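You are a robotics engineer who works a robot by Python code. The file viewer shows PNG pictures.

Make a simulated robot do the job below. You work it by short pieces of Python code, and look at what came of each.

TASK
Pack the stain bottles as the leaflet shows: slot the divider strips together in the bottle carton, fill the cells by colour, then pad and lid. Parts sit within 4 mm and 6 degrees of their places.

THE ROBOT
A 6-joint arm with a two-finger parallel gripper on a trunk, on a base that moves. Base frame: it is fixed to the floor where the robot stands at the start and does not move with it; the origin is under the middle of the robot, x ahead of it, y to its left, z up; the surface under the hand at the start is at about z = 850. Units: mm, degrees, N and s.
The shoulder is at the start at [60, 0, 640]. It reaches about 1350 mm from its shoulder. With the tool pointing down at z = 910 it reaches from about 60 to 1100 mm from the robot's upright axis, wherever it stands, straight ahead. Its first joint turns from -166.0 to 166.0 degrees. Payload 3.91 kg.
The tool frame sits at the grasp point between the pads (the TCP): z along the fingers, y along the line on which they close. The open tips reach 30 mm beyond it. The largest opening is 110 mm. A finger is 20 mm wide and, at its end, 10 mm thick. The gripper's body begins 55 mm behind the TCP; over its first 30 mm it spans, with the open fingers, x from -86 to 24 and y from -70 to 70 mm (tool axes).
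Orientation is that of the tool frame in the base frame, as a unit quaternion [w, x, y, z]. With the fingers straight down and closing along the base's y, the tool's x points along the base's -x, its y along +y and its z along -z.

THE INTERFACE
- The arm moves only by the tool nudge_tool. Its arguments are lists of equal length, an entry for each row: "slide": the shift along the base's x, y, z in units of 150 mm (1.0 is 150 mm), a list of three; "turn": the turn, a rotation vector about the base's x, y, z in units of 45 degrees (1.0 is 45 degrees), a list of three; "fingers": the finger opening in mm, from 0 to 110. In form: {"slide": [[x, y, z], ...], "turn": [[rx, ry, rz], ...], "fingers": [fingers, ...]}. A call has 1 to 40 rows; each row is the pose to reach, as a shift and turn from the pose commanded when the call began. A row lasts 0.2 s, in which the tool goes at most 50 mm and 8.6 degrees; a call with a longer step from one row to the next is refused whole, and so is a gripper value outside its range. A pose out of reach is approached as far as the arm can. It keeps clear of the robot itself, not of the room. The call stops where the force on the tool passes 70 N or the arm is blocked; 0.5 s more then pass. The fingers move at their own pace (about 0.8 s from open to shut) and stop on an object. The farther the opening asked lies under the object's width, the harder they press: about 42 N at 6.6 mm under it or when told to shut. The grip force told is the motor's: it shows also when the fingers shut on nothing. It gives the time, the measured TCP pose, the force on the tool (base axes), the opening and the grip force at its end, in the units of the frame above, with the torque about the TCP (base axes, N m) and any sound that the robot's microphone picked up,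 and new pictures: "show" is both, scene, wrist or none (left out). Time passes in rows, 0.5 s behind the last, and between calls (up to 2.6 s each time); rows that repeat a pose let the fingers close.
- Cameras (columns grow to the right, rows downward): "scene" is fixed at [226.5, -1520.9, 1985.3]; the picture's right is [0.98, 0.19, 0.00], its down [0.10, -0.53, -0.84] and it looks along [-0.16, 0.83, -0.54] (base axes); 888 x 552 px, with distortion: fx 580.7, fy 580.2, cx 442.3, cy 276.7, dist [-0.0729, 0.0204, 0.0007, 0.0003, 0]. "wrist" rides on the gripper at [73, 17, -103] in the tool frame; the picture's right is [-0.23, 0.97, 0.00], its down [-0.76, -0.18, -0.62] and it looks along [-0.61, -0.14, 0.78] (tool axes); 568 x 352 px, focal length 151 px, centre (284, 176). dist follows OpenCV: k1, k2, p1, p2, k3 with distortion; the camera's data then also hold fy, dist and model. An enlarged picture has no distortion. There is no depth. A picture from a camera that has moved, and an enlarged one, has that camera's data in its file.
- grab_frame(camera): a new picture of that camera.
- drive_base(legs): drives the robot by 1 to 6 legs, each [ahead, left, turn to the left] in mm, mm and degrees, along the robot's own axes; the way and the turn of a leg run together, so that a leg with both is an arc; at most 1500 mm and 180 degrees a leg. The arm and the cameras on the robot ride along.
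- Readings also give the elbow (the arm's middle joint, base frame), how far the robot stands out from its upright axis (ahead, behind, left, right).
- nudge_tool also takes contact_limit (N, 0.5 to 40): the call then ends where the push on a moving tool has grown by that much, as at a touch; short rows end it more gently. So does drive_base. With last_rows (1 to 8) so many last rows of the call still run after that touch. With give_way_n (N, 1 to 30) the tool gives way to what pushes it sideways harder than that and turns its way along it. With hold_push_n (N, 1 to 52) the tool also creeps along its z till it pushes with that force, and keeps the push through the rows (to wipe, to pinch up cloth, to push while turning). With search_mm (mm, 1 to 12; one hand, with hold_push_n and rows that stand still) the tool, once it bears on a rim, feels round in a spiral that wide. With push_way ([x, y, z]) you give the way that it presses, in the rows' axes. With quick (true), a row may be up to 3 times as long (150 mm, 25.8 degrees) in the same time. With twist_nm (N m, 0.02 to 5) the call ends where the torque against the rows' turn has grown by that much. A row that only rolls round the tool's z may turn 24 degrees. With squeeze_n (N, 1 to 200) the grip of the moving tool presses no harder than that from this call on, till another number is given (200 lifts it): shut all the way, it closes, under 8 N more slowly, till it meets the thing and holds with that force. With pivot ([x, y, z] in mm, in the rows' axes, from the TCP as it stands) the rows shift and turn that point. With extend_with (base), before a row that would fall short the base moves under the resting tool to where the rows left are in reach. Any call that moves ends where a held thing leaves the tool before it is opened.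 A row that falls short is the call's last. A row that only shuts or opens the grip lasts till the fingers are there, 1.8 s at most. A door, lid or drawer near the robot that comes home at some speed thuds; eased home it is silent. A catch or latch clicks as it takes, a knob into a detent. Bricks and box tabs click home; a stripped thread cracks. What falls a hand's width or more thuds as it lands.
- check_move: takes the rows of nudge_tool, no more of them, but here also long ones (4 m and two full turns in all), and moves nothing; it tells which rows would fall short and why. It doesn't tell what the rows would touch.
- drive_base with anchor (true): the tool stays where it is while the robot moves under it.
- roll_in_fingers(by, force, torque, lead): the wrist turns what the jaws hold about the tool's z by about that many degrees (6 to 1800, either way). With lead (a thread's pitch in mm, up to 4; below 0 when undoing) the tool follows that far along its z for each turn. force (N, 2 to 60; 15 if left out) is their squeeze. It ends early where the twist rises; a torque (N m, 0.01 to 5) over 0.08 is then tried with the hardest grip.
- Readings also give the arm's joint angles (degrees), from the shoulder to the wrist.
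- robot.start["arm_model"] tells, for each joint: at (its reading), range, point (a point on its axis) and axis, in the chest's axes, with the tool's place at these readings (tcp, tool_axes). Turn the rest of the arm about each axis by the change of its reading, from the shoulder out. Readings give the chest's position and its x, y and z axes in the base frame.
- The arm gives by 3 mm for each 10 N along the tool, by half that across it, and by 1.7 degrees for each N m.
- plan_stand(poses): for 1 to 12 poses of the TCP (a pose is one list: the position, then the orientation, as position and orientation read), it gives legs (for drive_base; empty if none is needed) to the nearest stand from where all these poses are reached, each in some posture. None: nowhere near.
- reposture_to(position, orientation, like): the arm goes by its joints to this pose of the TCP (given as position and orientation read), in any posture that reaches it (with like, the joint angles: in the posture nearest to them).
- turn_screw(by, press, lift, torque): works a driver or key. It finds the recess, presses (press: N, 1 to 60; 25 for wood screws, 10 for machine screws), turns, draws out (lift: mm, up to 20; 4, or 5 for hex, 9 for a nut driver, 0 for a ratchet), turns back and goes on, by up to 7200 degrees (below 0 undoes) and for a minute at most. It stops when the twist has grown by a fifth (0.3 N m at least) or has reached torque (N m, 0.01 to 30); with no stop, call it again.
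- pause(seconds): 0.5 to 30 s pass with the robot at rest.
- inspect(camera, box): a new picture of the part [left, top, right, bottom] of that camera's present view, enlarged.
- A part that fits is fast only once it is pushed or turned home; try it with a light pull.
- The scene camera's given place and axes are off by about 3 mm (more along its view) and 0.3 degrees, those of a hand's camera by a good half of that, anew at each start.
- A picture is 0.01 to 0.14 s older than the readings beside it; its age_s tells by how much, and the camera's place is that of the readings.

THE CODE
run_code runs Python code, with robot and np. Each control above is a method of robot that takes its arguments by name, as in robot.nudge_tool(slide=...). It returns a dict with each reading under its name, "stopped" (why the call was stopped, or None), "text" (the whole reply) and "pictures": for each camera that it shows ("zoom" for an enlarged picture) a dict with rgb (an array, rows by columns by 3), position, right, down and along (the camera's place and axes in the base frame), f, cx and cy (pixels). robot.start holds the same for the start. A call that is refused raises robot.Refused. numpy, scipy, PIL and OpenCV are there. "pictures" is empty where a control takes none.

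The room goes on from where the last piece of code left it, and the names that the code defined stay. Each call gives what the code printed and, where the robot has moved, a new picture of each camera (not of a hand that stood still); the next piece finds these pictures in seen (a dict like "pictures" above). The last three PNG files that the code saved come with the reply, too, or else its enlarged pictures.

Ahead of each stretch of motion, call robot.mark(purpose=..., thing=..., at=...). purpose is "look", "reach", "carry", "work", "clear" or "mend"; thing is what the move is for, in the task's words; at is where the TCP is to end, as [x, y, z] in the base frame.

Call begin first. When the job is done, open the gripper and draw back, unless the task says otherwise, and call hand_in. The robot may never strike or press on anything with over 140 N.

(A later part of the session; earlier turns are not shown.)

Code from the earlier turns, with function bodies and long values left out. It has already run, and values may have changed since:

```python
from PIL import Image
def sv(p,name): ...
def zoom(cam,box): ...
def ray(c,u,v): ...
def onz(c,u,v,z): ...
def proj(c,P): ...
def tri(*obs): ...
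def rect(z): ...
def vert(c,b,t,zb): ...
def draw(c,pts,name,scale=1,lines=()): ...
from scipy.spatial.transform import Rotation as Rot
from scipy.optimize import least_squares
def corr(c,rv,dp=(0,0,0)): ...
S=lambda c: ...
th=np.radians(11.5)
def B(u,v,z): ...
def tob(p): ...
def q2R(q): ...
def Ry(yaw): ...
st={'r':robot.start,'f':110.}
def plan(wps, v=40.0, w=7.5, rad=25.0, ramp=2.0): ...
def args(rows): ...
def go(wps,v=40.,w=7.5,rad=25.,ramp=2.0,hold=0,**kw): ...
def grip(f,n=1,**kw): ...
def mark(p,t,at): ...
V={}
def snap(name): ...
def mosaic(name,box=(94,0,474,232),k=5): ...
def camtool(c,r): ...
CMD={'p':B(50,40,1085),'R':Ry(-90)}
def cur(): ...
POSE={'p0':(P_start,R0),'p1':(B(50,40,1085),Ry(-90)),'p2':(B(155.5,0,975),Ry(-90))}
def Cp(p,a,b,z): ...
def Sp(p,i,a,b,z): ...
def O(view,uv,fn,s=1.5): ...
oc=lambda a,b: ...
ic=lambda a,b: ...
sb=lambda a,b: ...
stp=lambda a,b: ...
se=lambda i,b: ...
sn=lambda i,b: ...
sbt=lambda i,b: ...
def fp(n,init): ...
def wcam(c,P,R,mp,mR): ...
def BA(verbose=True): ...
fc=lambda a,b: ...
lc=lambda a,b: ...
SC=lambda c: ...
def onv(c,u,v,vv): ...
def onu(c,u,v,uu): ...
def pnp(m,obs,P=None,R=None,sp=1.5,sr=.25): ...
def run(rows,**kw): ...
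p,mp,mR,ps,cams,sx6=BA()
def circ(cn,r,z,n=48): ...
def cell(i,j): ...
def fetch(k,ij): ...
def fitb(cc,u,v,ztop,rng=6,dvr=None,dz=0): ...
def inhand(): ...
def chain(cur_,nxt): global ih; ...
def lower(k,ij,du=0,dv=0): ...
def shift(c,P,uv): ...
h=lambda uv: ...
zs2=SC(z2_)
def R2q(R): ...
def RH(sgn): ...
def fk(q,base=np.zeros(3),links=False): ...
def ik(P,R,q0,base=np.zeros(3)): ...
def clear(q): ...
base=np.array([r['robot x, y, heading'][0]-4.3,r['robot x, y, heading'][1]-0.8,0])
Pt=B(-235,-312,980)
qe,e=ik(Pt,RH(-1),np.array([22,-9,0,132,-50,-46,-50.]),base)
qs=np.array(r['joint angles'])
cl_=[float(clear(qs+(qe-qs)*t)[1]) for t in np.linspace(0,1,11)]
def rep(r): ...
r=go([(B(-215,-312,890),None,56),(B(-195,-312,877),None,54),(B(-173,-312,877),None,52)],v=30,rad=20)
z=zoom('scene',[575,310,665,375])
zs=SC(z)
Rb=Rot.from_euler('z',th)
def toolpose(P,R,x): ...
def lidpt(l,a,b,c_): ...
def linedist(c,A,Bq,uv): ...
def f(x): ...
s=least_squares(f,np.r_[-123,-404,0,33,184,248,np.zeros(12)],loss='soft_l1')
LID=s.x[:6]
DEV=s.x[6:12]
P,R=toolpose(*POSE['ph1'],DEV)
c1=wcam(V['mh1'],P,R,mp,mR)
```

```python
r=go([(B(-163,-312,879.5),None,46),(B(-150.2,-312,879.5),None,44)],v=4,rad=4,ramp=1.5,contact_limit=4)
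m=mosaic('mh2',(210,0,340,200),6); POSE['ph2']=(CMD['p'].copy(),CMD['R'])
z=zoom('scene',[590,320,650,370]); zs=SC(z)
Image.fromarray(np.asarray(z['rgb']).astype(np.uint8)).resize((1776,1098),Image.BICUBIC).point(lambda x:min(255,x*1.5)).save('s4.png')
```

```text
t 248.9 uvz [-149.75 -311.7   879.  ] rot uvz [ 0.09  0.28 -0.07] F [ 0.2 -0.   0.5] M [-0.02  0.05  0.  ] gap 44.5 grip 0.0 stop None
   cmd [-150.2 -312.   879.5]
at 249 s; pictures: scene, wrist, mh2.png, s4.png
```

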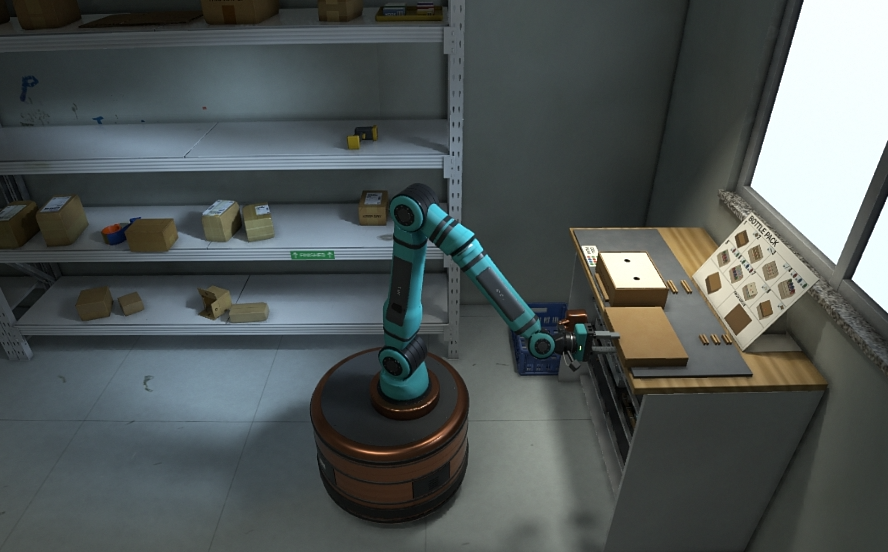

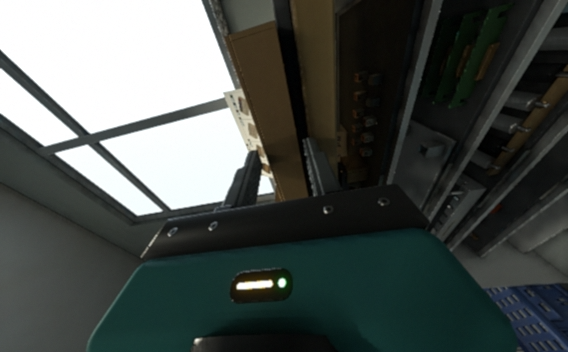

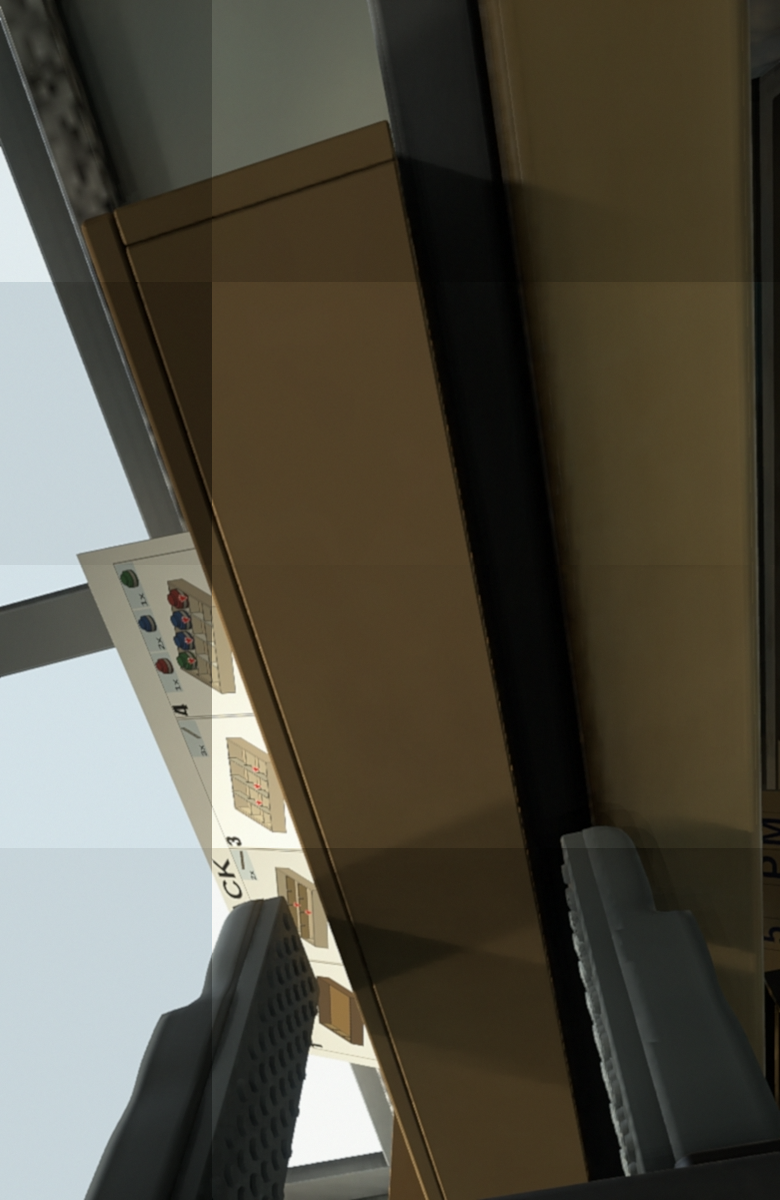

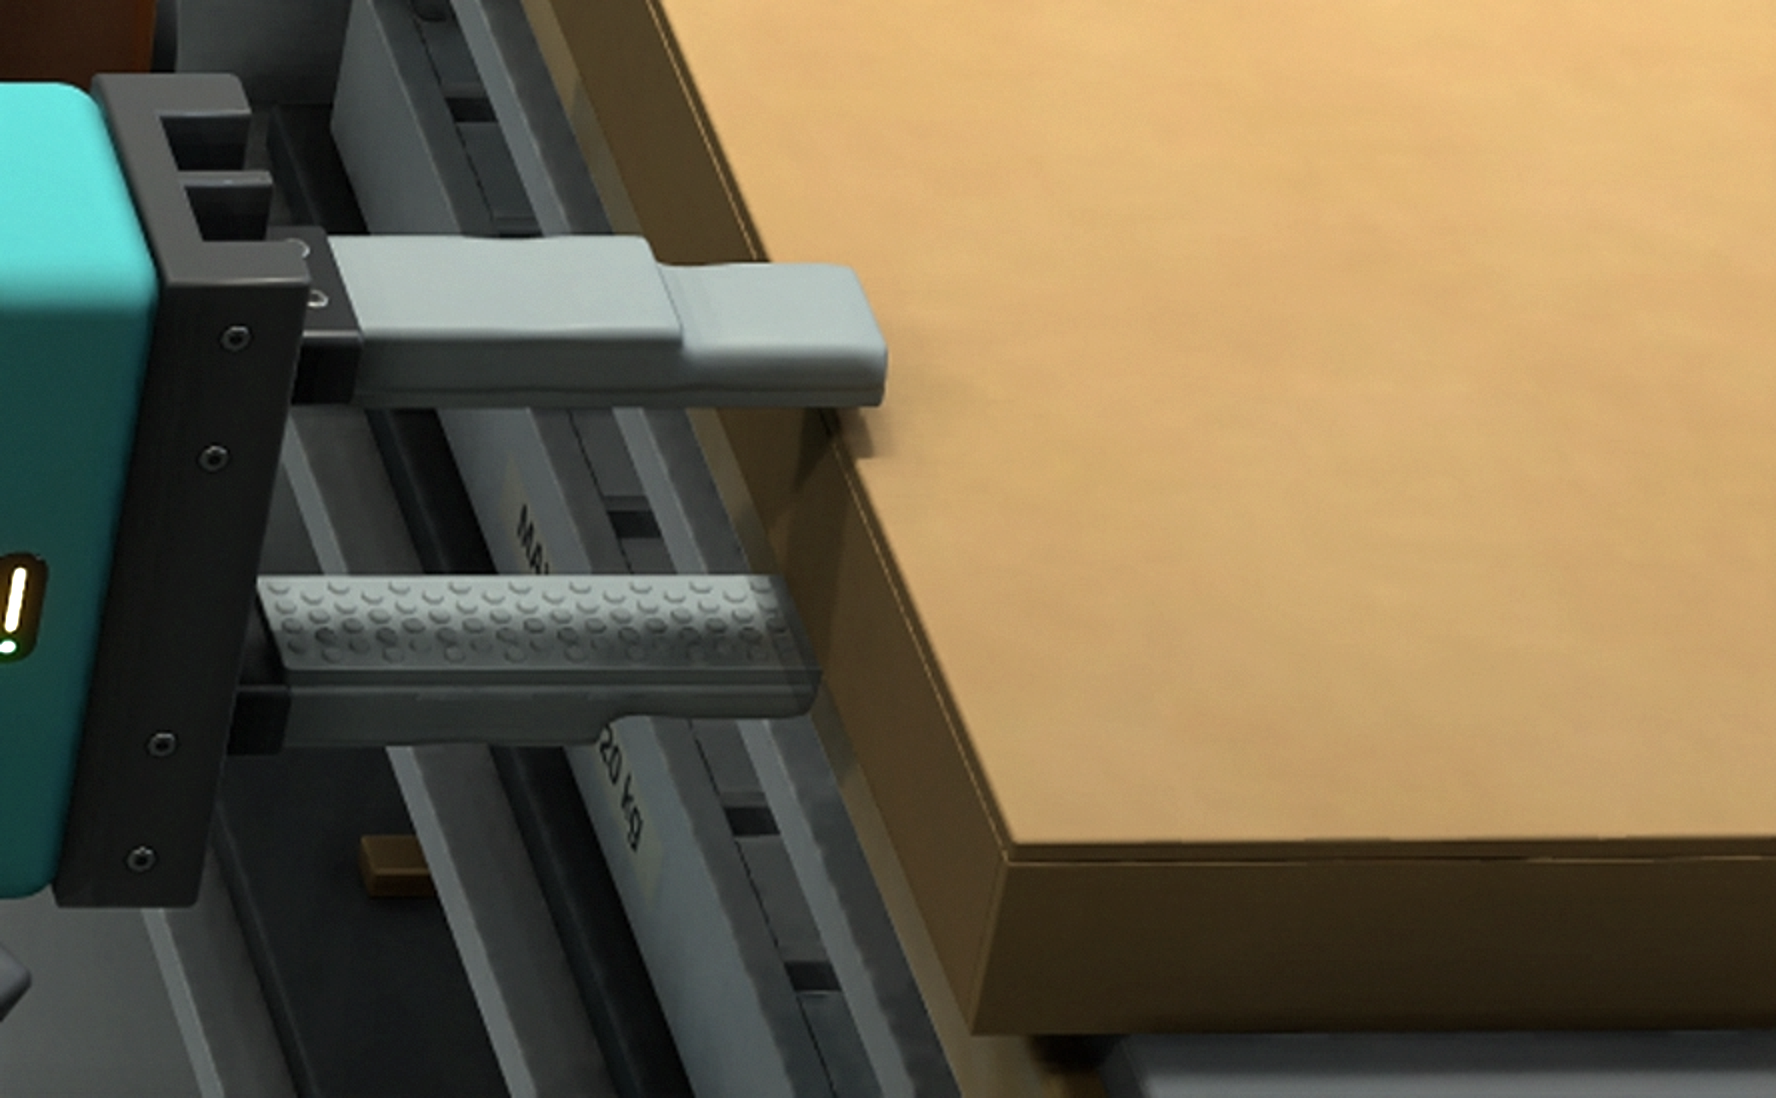

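```python
r=grip(24,n=2)
z=zoom('scene',[598,298,708,372]); zsA=SC(z); sv(z,'s5.png')
assert 29<r['finger_gap']<35
mark('carry','lid',B(-117.5,-35,928))
r=go([(CMD['p']+[0,0,15],None,24)],v=4,ramp=2)
z=zoom('scene',[598,298,708,372]); zs=SC(z)
Image.fromarray(np.asarray(z['rgb']).astype(np.uint8)).resize((1776,1098),Image.BICUBIC).point(lambda x:min(255,x*1.4)).save('s4.png')
m=mosaic('mh3',(210,0,340,200),6); POSE['ph3']=(CMD['p'].copy(),CMD['R'])
```

```text
t 249.6 uvz [-150.73 -312.52  878.8 ] rot uvz [ 0.04 -0.18 -0.2 ] F [-0.1 -1.3  0.3] M [-0.07  0.02  0.01] gap 32.9 grip 35.8 stop None
   cmd [-150.2 -312.   879.5]
t 251.0 uvz [-151.16 -312.13  893.3 ] rot uvz [ 0.13  0.1  -0.14] F [-0.5 -0.2 -0.2] M [-0.04  0.03  0.05] gap 32.9 grip 35.4 stop None
   cmd [-150.2 -312.   894.5]
at 251 s; pictures: scene, wrist, s5.png, s4.png, mh3.png
```

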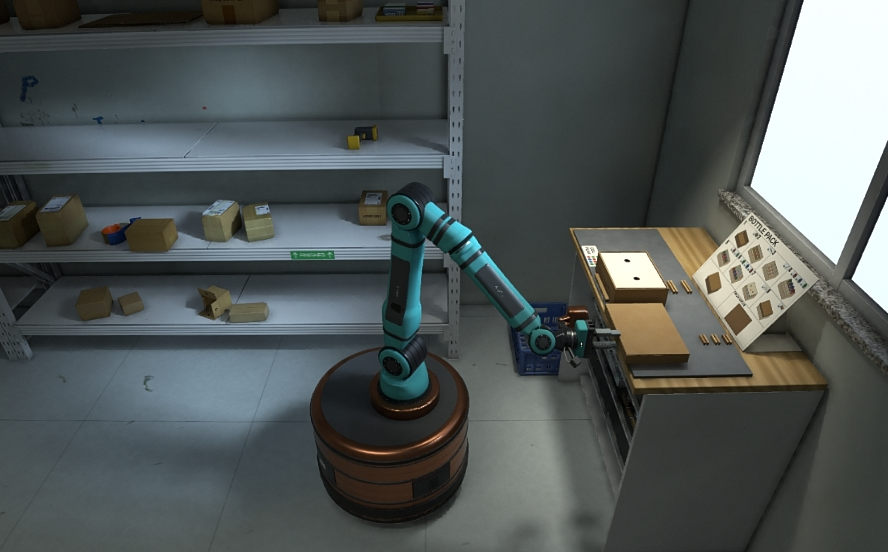

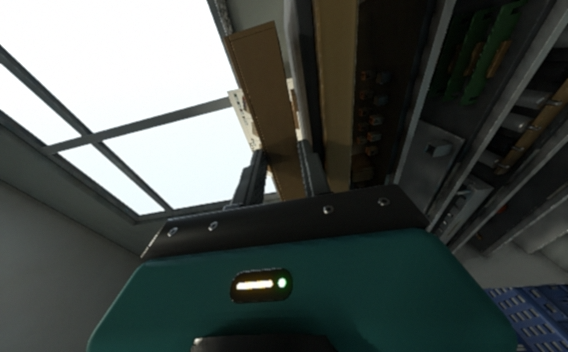

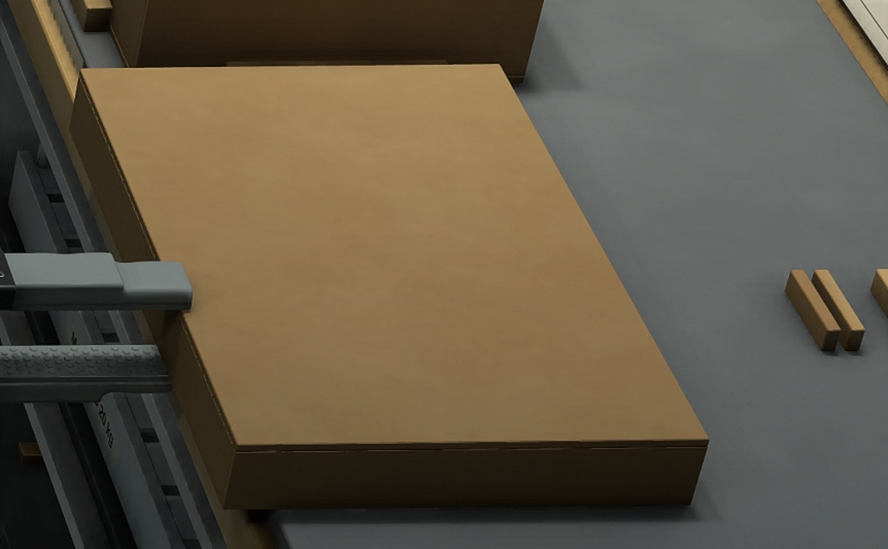

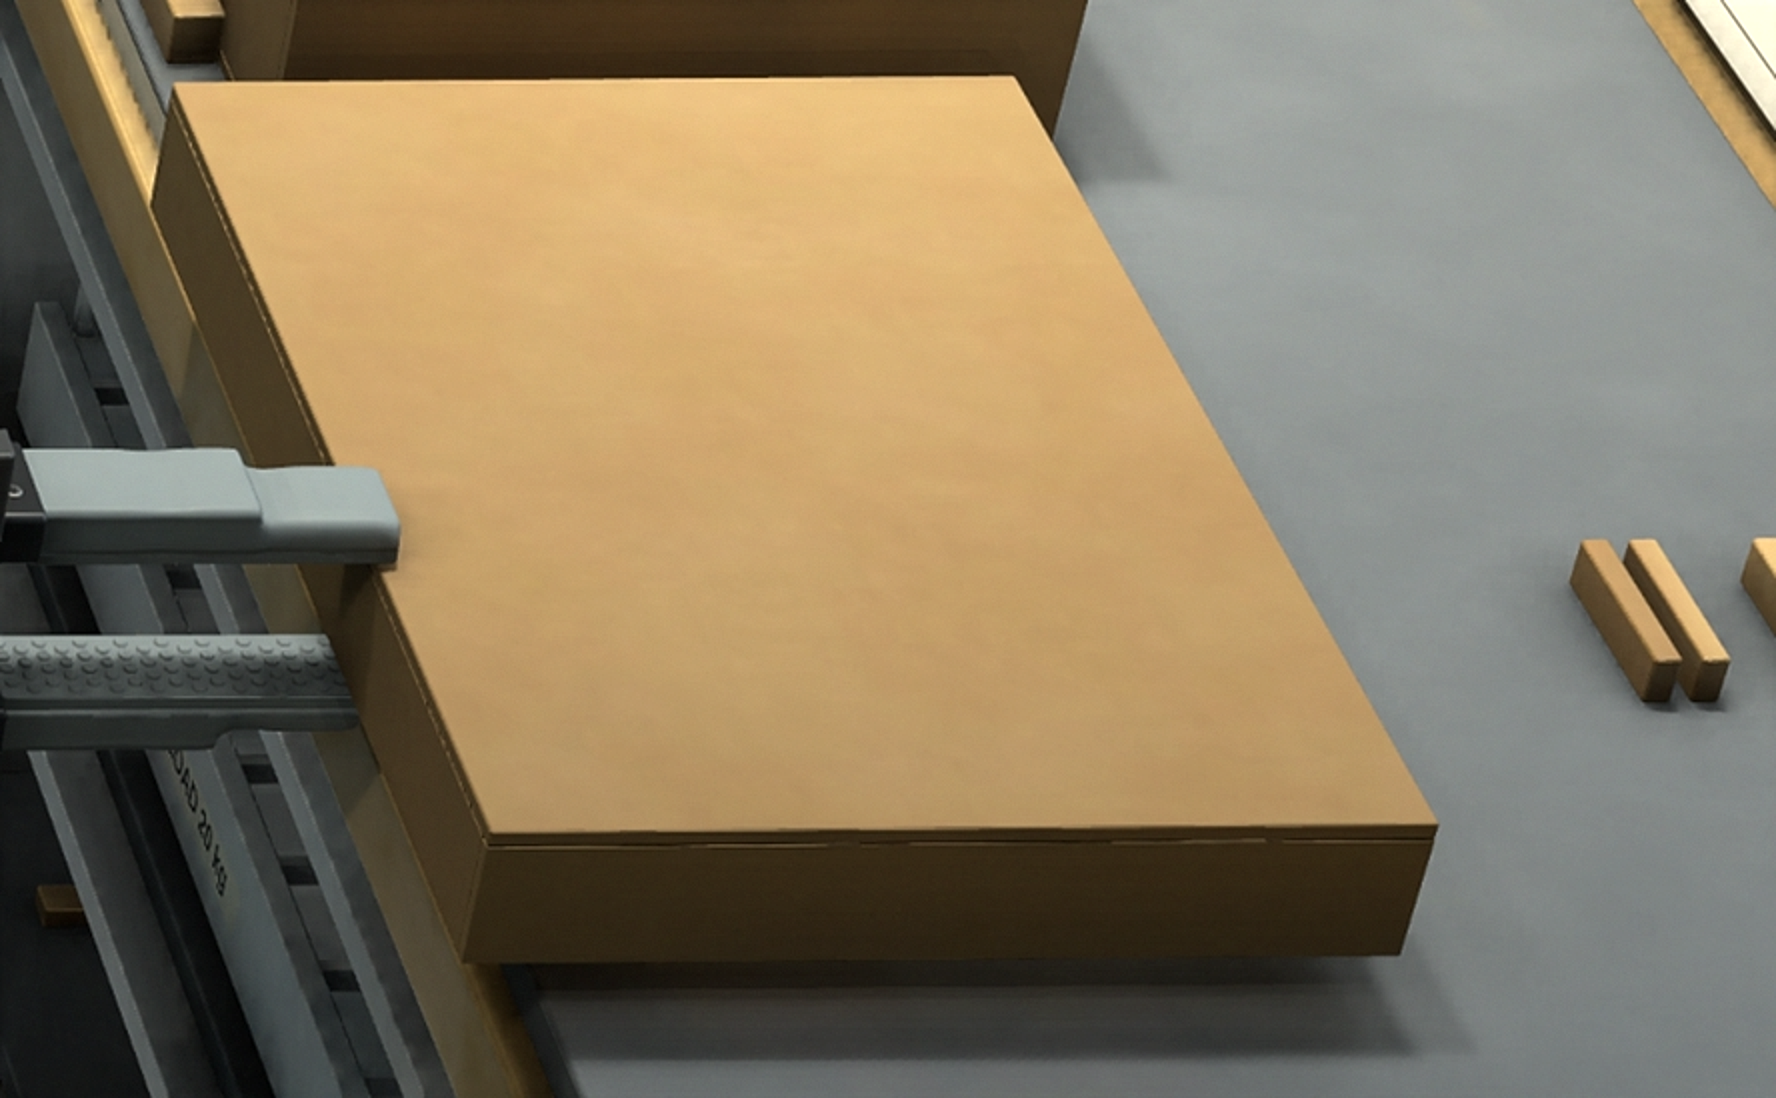

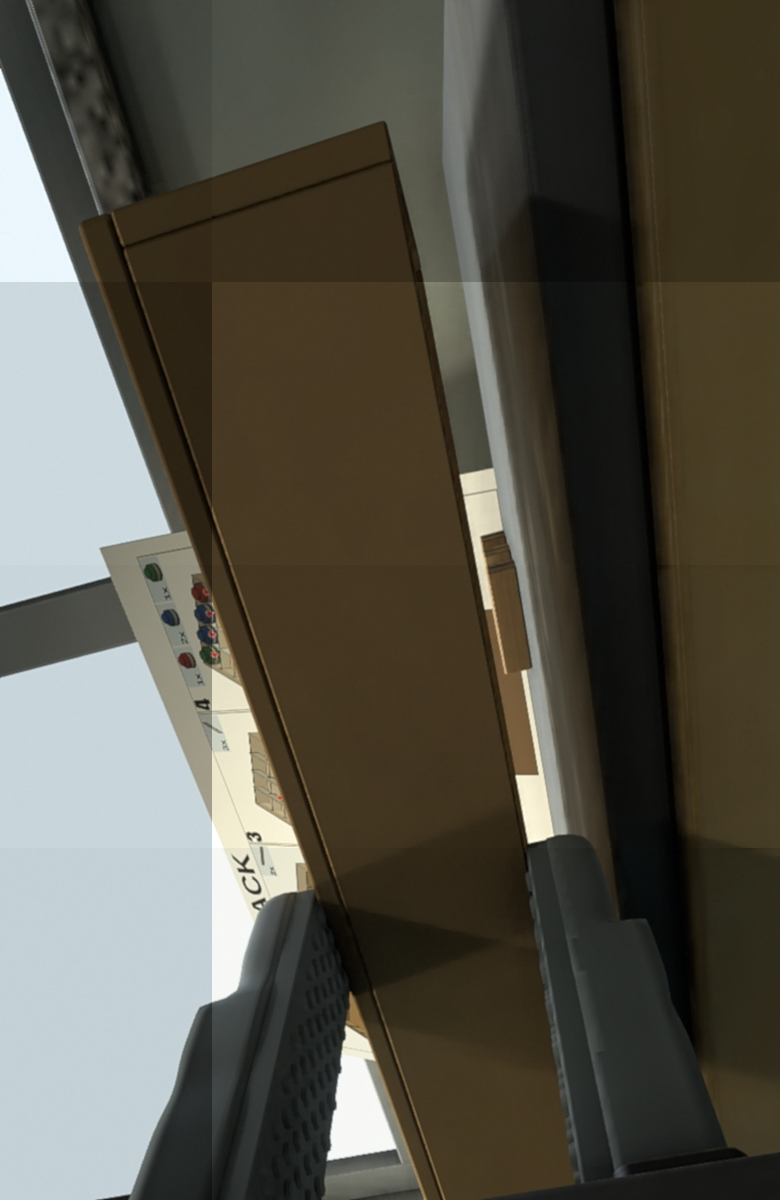

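```python
r=go([(B(-150.2,-312,988),None,24),(B(-122,-32.6,988),None,24),(B(-122,-32.6,964),None,24)],v=28,rad=18,ramp=3,hold=1)
z=zoom('scene',[585,235,685,310]); zs=SC(z)
Image.fromarray(np.asarray(z['rgb']).astype(np.uint8)).resize((1776,1098),Image.BICUBIC).point(lambda x:min(255,x*1.4)).save('s4.png')
m=mosaic('mh4',(210,0,400,200),6); POSE['ph4']=(CMD['p'].copy(),CMD['R'])
```

```text
t 255.6 uvz [-121.06  -33.23  965.2 ] rot uvz [ 0.01  0.11 -0.02] F [0.5 0.6 0.3] M [-0.05  0.06  0.07] gap 32.9 grip 36.2 stop None
   cmd [-122.   -32.6  964. ]
at 256 s; pictures: scene, wrist, s4.png, mh4.png
```

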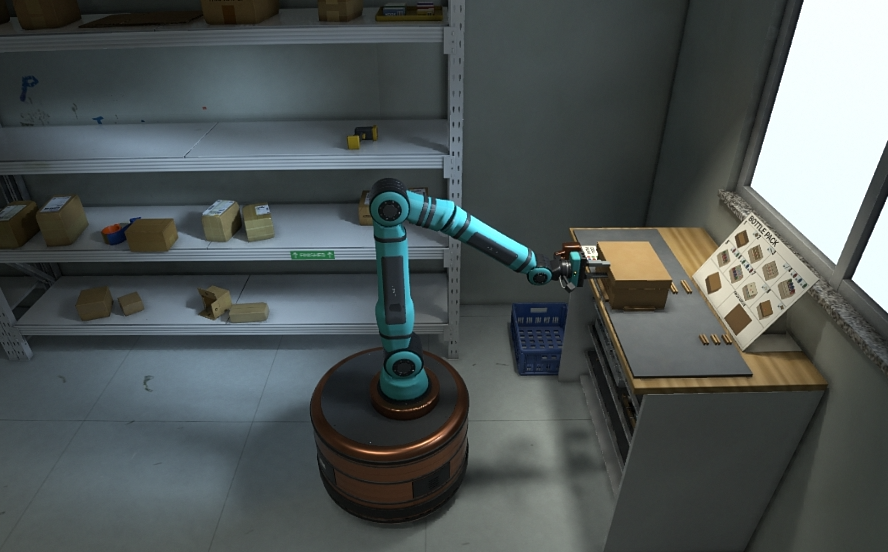

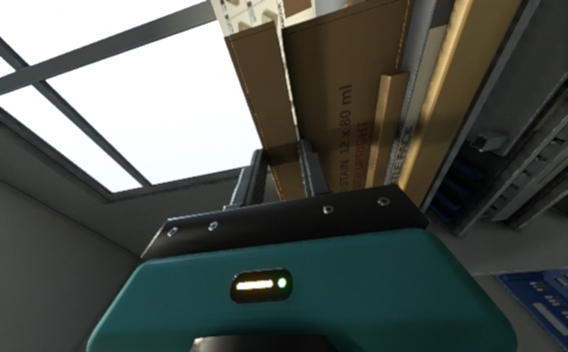

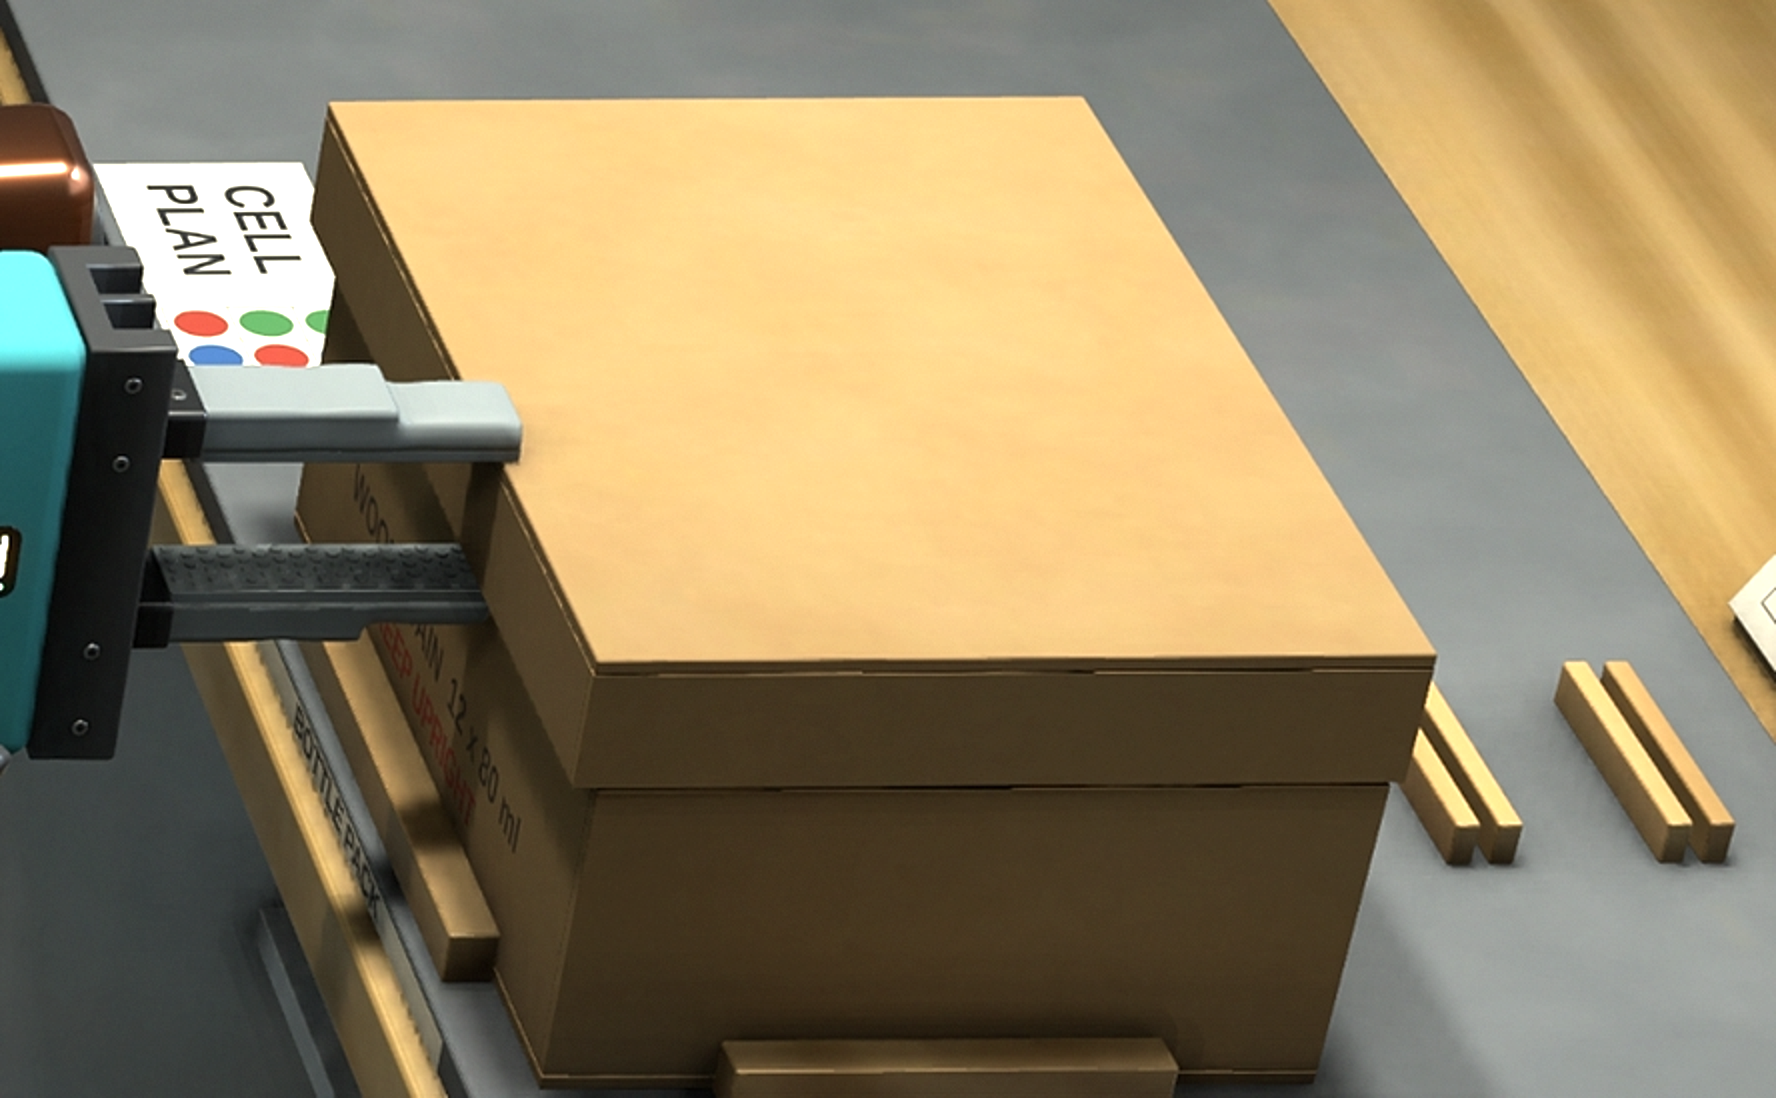

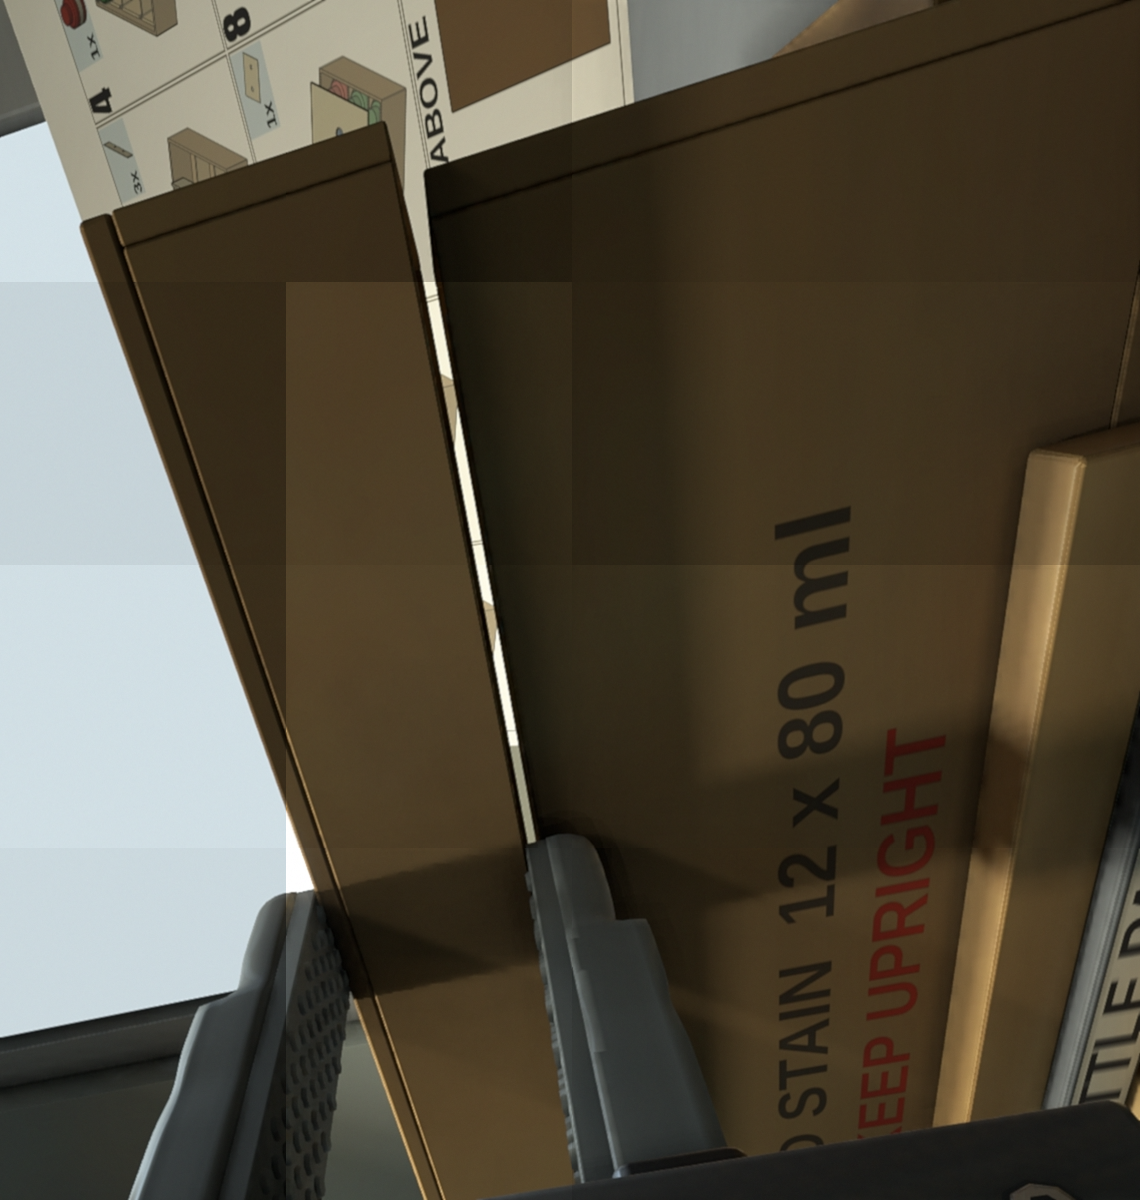

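```python
LD=np.array([183.4,247.6,32.95])
def lid6(x,a,b,c_): return B(*x[:3])+Rb.apply(Rot.from_rotvec(np.radians(x[3:6])).apply(np.array([a-.5,b-.5,c_])*x[6:9]))
def car(x,a,b,c_):
    y=np.radians(x[2]); aa=(a-.5)*x[3]; bb=(b-.5)*x[4]; return B(x[0]+aa*np.cos(y)-bb*np.sin(y),x[1]+aa*np.sin(y)+bb*np.cos(y),x[5]+c_*x[6])
def fitlid(zs,mw,pose,SL,SCt,WL,WC,WLl,WCl,x0):
    def f(x):
        l=x[:9];k=x[9:16];P,R=toolpose(*pose,x[16:22]); cw=wcam(mw,P,R,mp,mR); o=[]
        for uv,q in SL: o+=list((proj(zs,lid6(l,*q))-h(uv))/.7)
        for uv,q in SCt: o+=list((proj(zs,car(k,*q))-h(uv))/1)
        for uv,q in WL: o+=list((proj(cw,lid6(l,*q))-uv)/1.5)
        for uv,q in WC: o+=list((proj(cw,car(k,*q))-uv)/1.5)
        for uv,q1,q2 in WLl: o.append(linedist(cw,lid6(l,*q1),lid6(l,*q2),uv)/1.5)
        for uv,q1,q2 in WCl: o.append(linedist(cw,car(k,*q1),car(k,*q2),uv)/1.5)
        for t,q in [((-86.7,118.7),(0,1,1)),((-86.63,-120.7),(0,0,1)),((88.57,-120.72),(1,0,1))]: o+=list((proj(zs,car(k,*q))-proj(zs,B(*t,940.6)))/.7)
        o+=list((l[6:9]-LD)/.4)+[(k[5]-860.5)/.5,(k[6]-80.2)/.5]+list((x[16:19]-DEV[:3])/2.5)+list(x[19:22]/.25)
        return np.array(o)
    s=least_squares(f,x0,loss='soft_l1'); x=s.x; print('lid',x[:9].round(2)); print('carton',x[9:16].round(2),'tool',x[16:].round(2)); print(s.fun.round(1))
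    print('lid bottom corners minus rim corners'); 
    for a,b in [(0,0),(0,1),(1,0),(1,1)]: print((a,b),(tob(lid6(x[:9],a,b,0))-tob(car(x[9:16],a,b,1))).round(2))
    return x
x0=np.r_[-3,0,945,0,0,0,LD,1,-.5,0,175,239,860.5,80.2,DEV]
X=fitlid(zs,V['mh4'],POSE['ph4'],
 [((330,102),(0,1,1)),((1084,97),(1,1,1)),((1436,654),(1,0,1)),((597,663),(0,0,1)),((574,789),(0,0,0)),((1405,781),(1,0,0)),((310,218),(0,1,0))],
 [((541,1087),(0,0,0)),((1313,1082),(1,0,0)),((294,524),(0,1,0))],
 [((79,226),(0,0,1)),((386,121),(0,0,0))],[((424,172),(0,0,1))],
 [((579,1180),(0,0,0),(0,1,0)),((428,1198),(0,0,1),(0,1,1))],[((975,0),(0,0,0),(0,0,1)),((541,835),(0,0,1),(0,1,1))],x0)
```

```text
lid [ -2.2   -1.09 944.93   0.12  -0.16   0.13 183.43 247.71  33.03]
carton [  0.54  -2.     0.07 175.12 238.97 860.56  80.66] tool [ 0.8  -2.65 -3.16 -0.05  0.02  0.12]
[-0.1  0.3 -0.2 -0.8  0.4  1.   0.2  0.  -0.5 -0.4 -0.3 -0.1  0.5  1.4 -0.7 -0.1 -0.1 -0.   0.7 -0.8  0.2 -1.8 -0.4  2.3  1.   0.6  2.7 -3.9 -1.  -0.4 -0.2
  0.4  0.2 -0.1  0.1 -0.5  0.1  0.3  0.2  0.1  0.9 -0.3 -0.2 -0.3 -0.2  0.1  0.5]
lid bottom corners minus rim corners
(0, 0) [-6.75 -3.58  3.18]
(0, 1) [-7.04  5.17  3.71]
(1, 0) [ 1.56 -3.35  3.7 ]
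(1, 1) [1.27 5.39 4.24]
at 256 s; pictures: none, as the robot has not moved
```

```python
r=go([(B(-119.3,-32.8,963),None,24),(B(-119.3,-32.8,950),None,24)],v=1.6,rad=0.8,ramp=1.5,contact_limit=2.5)
z=zoom('scene',[585,235,685,310]); zs=SC(z)
Image.fromarray(np.asarray(z['rgb']).astype(np.uint8)).resize((1776,1098),Image.BICUBIC).point(lambda x:min(255,x*1.4)).save('s4.png')
m=mosaic('mh5',(210,0,400,200),6); POSE['ph5']=(CMD['p'].copy(),CMD['R'])
```

```text
t 258.3 uvz [-119.45  -33.87  949.6 ] rot uvz [-0.    0.   -0.14] F [ 1.  -0.   0.7] M [-0.08  0.05 -0.01] gap 32.9 grip 36.2 stop None
   cmd [-119.3  -32.8  950. ]
at 258 s; pictures: scene, wrist, s4.png, mh5.png
```

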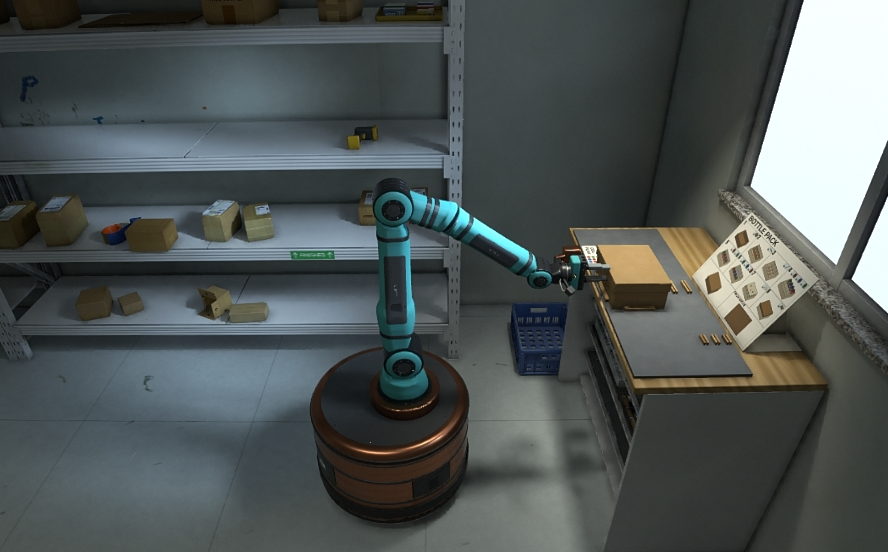

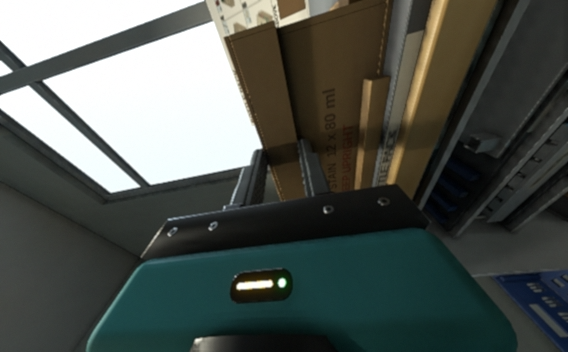

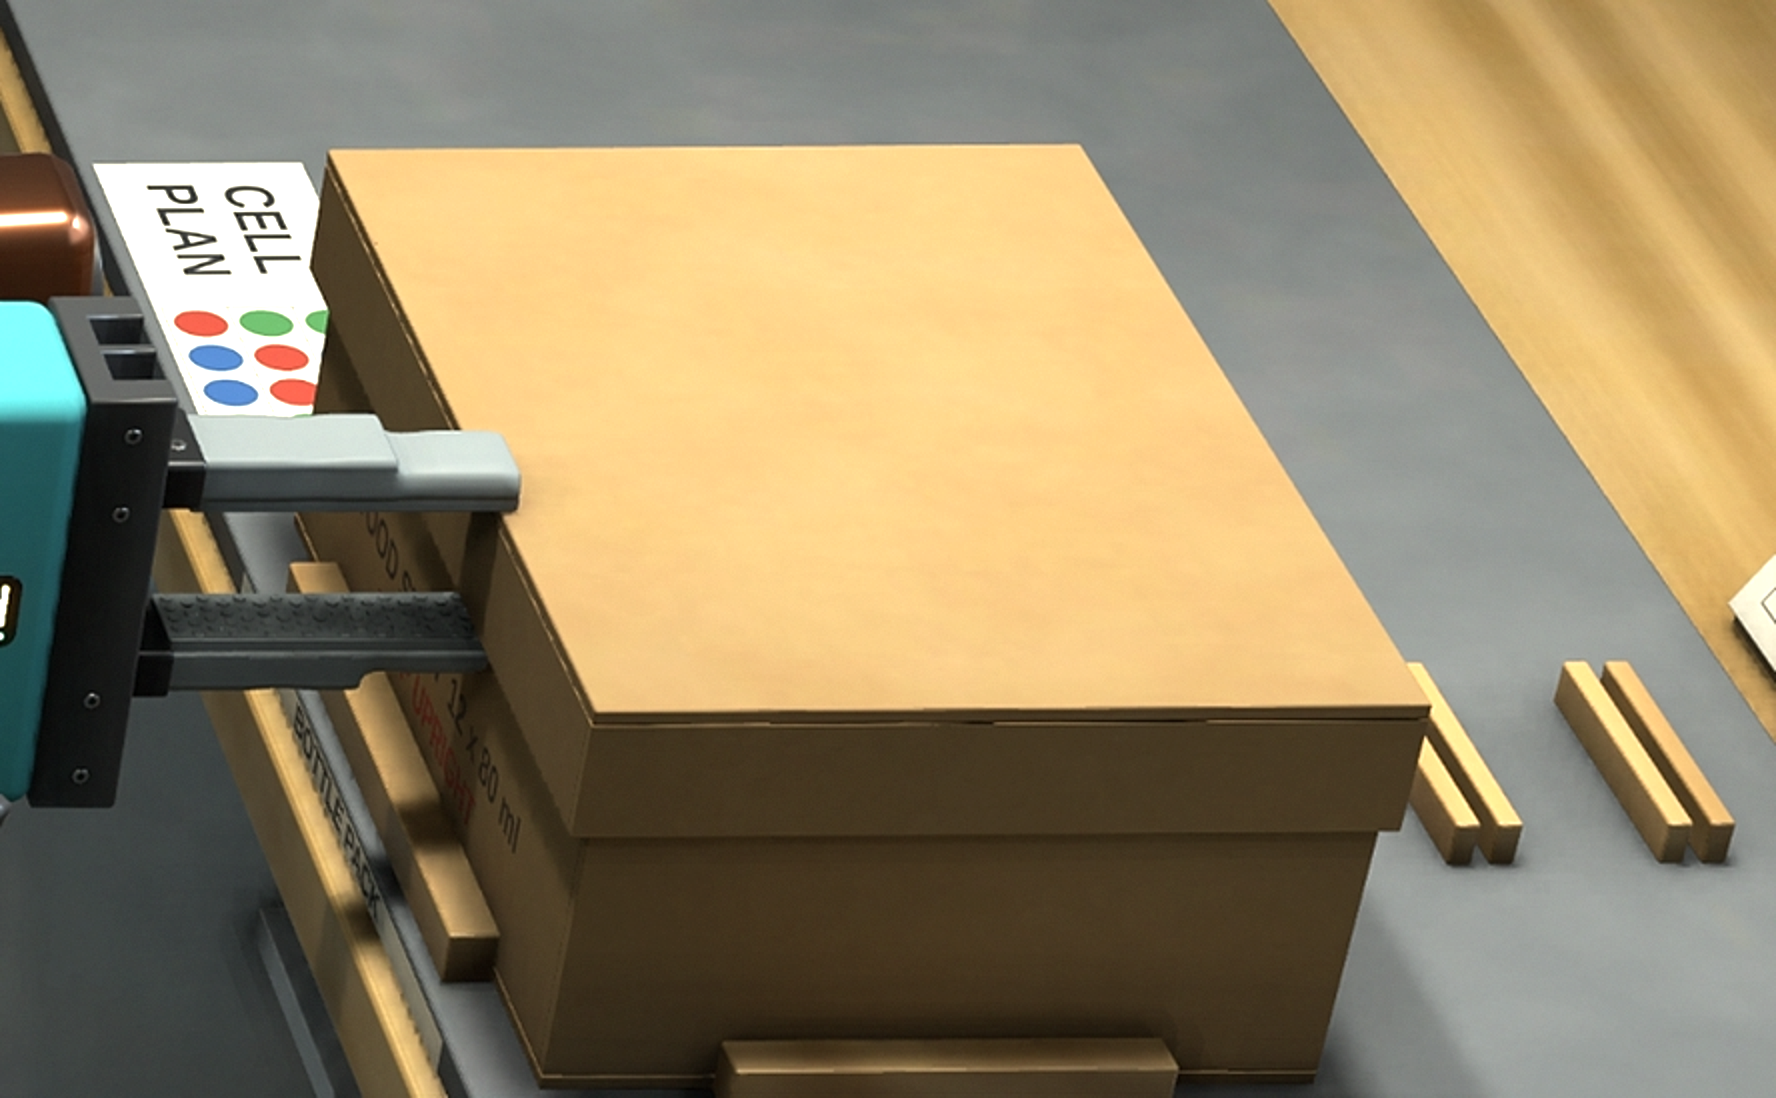

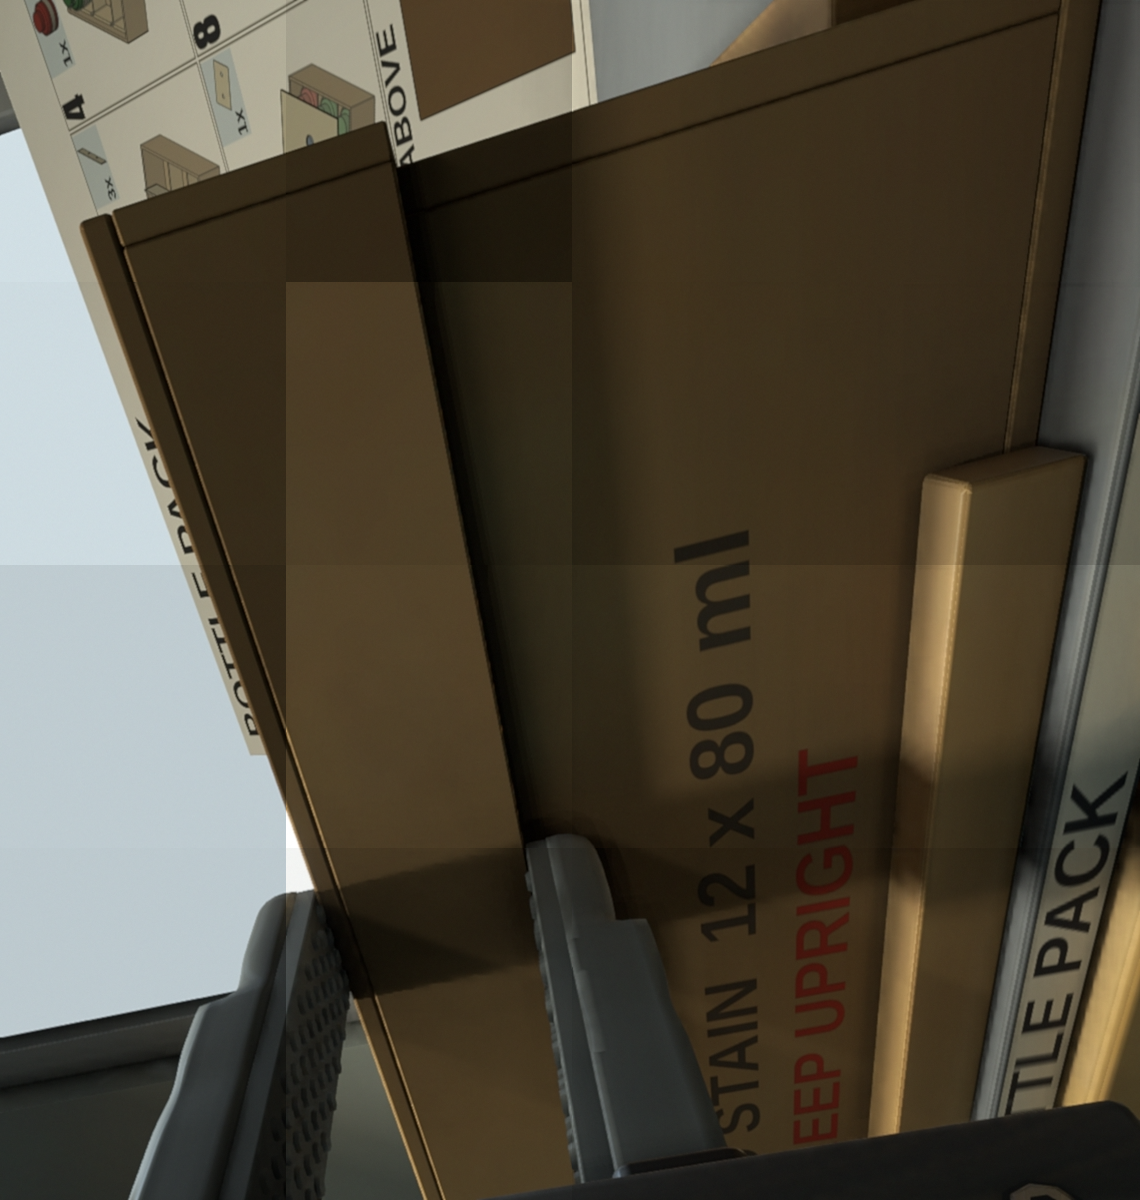

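```python
mark('work','lid',B(-119.3,-32.8,930))
r=go([(B(-119.3,-32.8,926.5),None,24)],v=3,ramp=1.5,contact_limit=8)
z=zoom('scene',[585,235,685,310]); zs=SC(z)
Image.fromarray(np.asarray(z['rgb']).astype(np.uint8)).resize((1776,1098),Image.BICUBIC).point(lambda x:min(255,x*1.4)).save('s4.png')
m=mosaic('mh6',(210,0,400,200),6); POSE['ph6']=(CMD['p'].copy(),CMD['R'])
```

```text
t 261.0 uvz [-119.76  -33.39  931.4 ] rot uvz [-0.1  -0.39 -0.19] F [-0.3 -0.8  4.2] M [ 0.   -0.08  0.04] gap 32.9 grip 36.1 stop stopped in row 10: the force on the tool changed by as much as was asked; the commanded pose now lies on the row's line, as far along as the tool got
   cmd [-119.3   -32.8   931.41]
at 261 s; pictures: scene, wrist, s4.png, mh6.png
```

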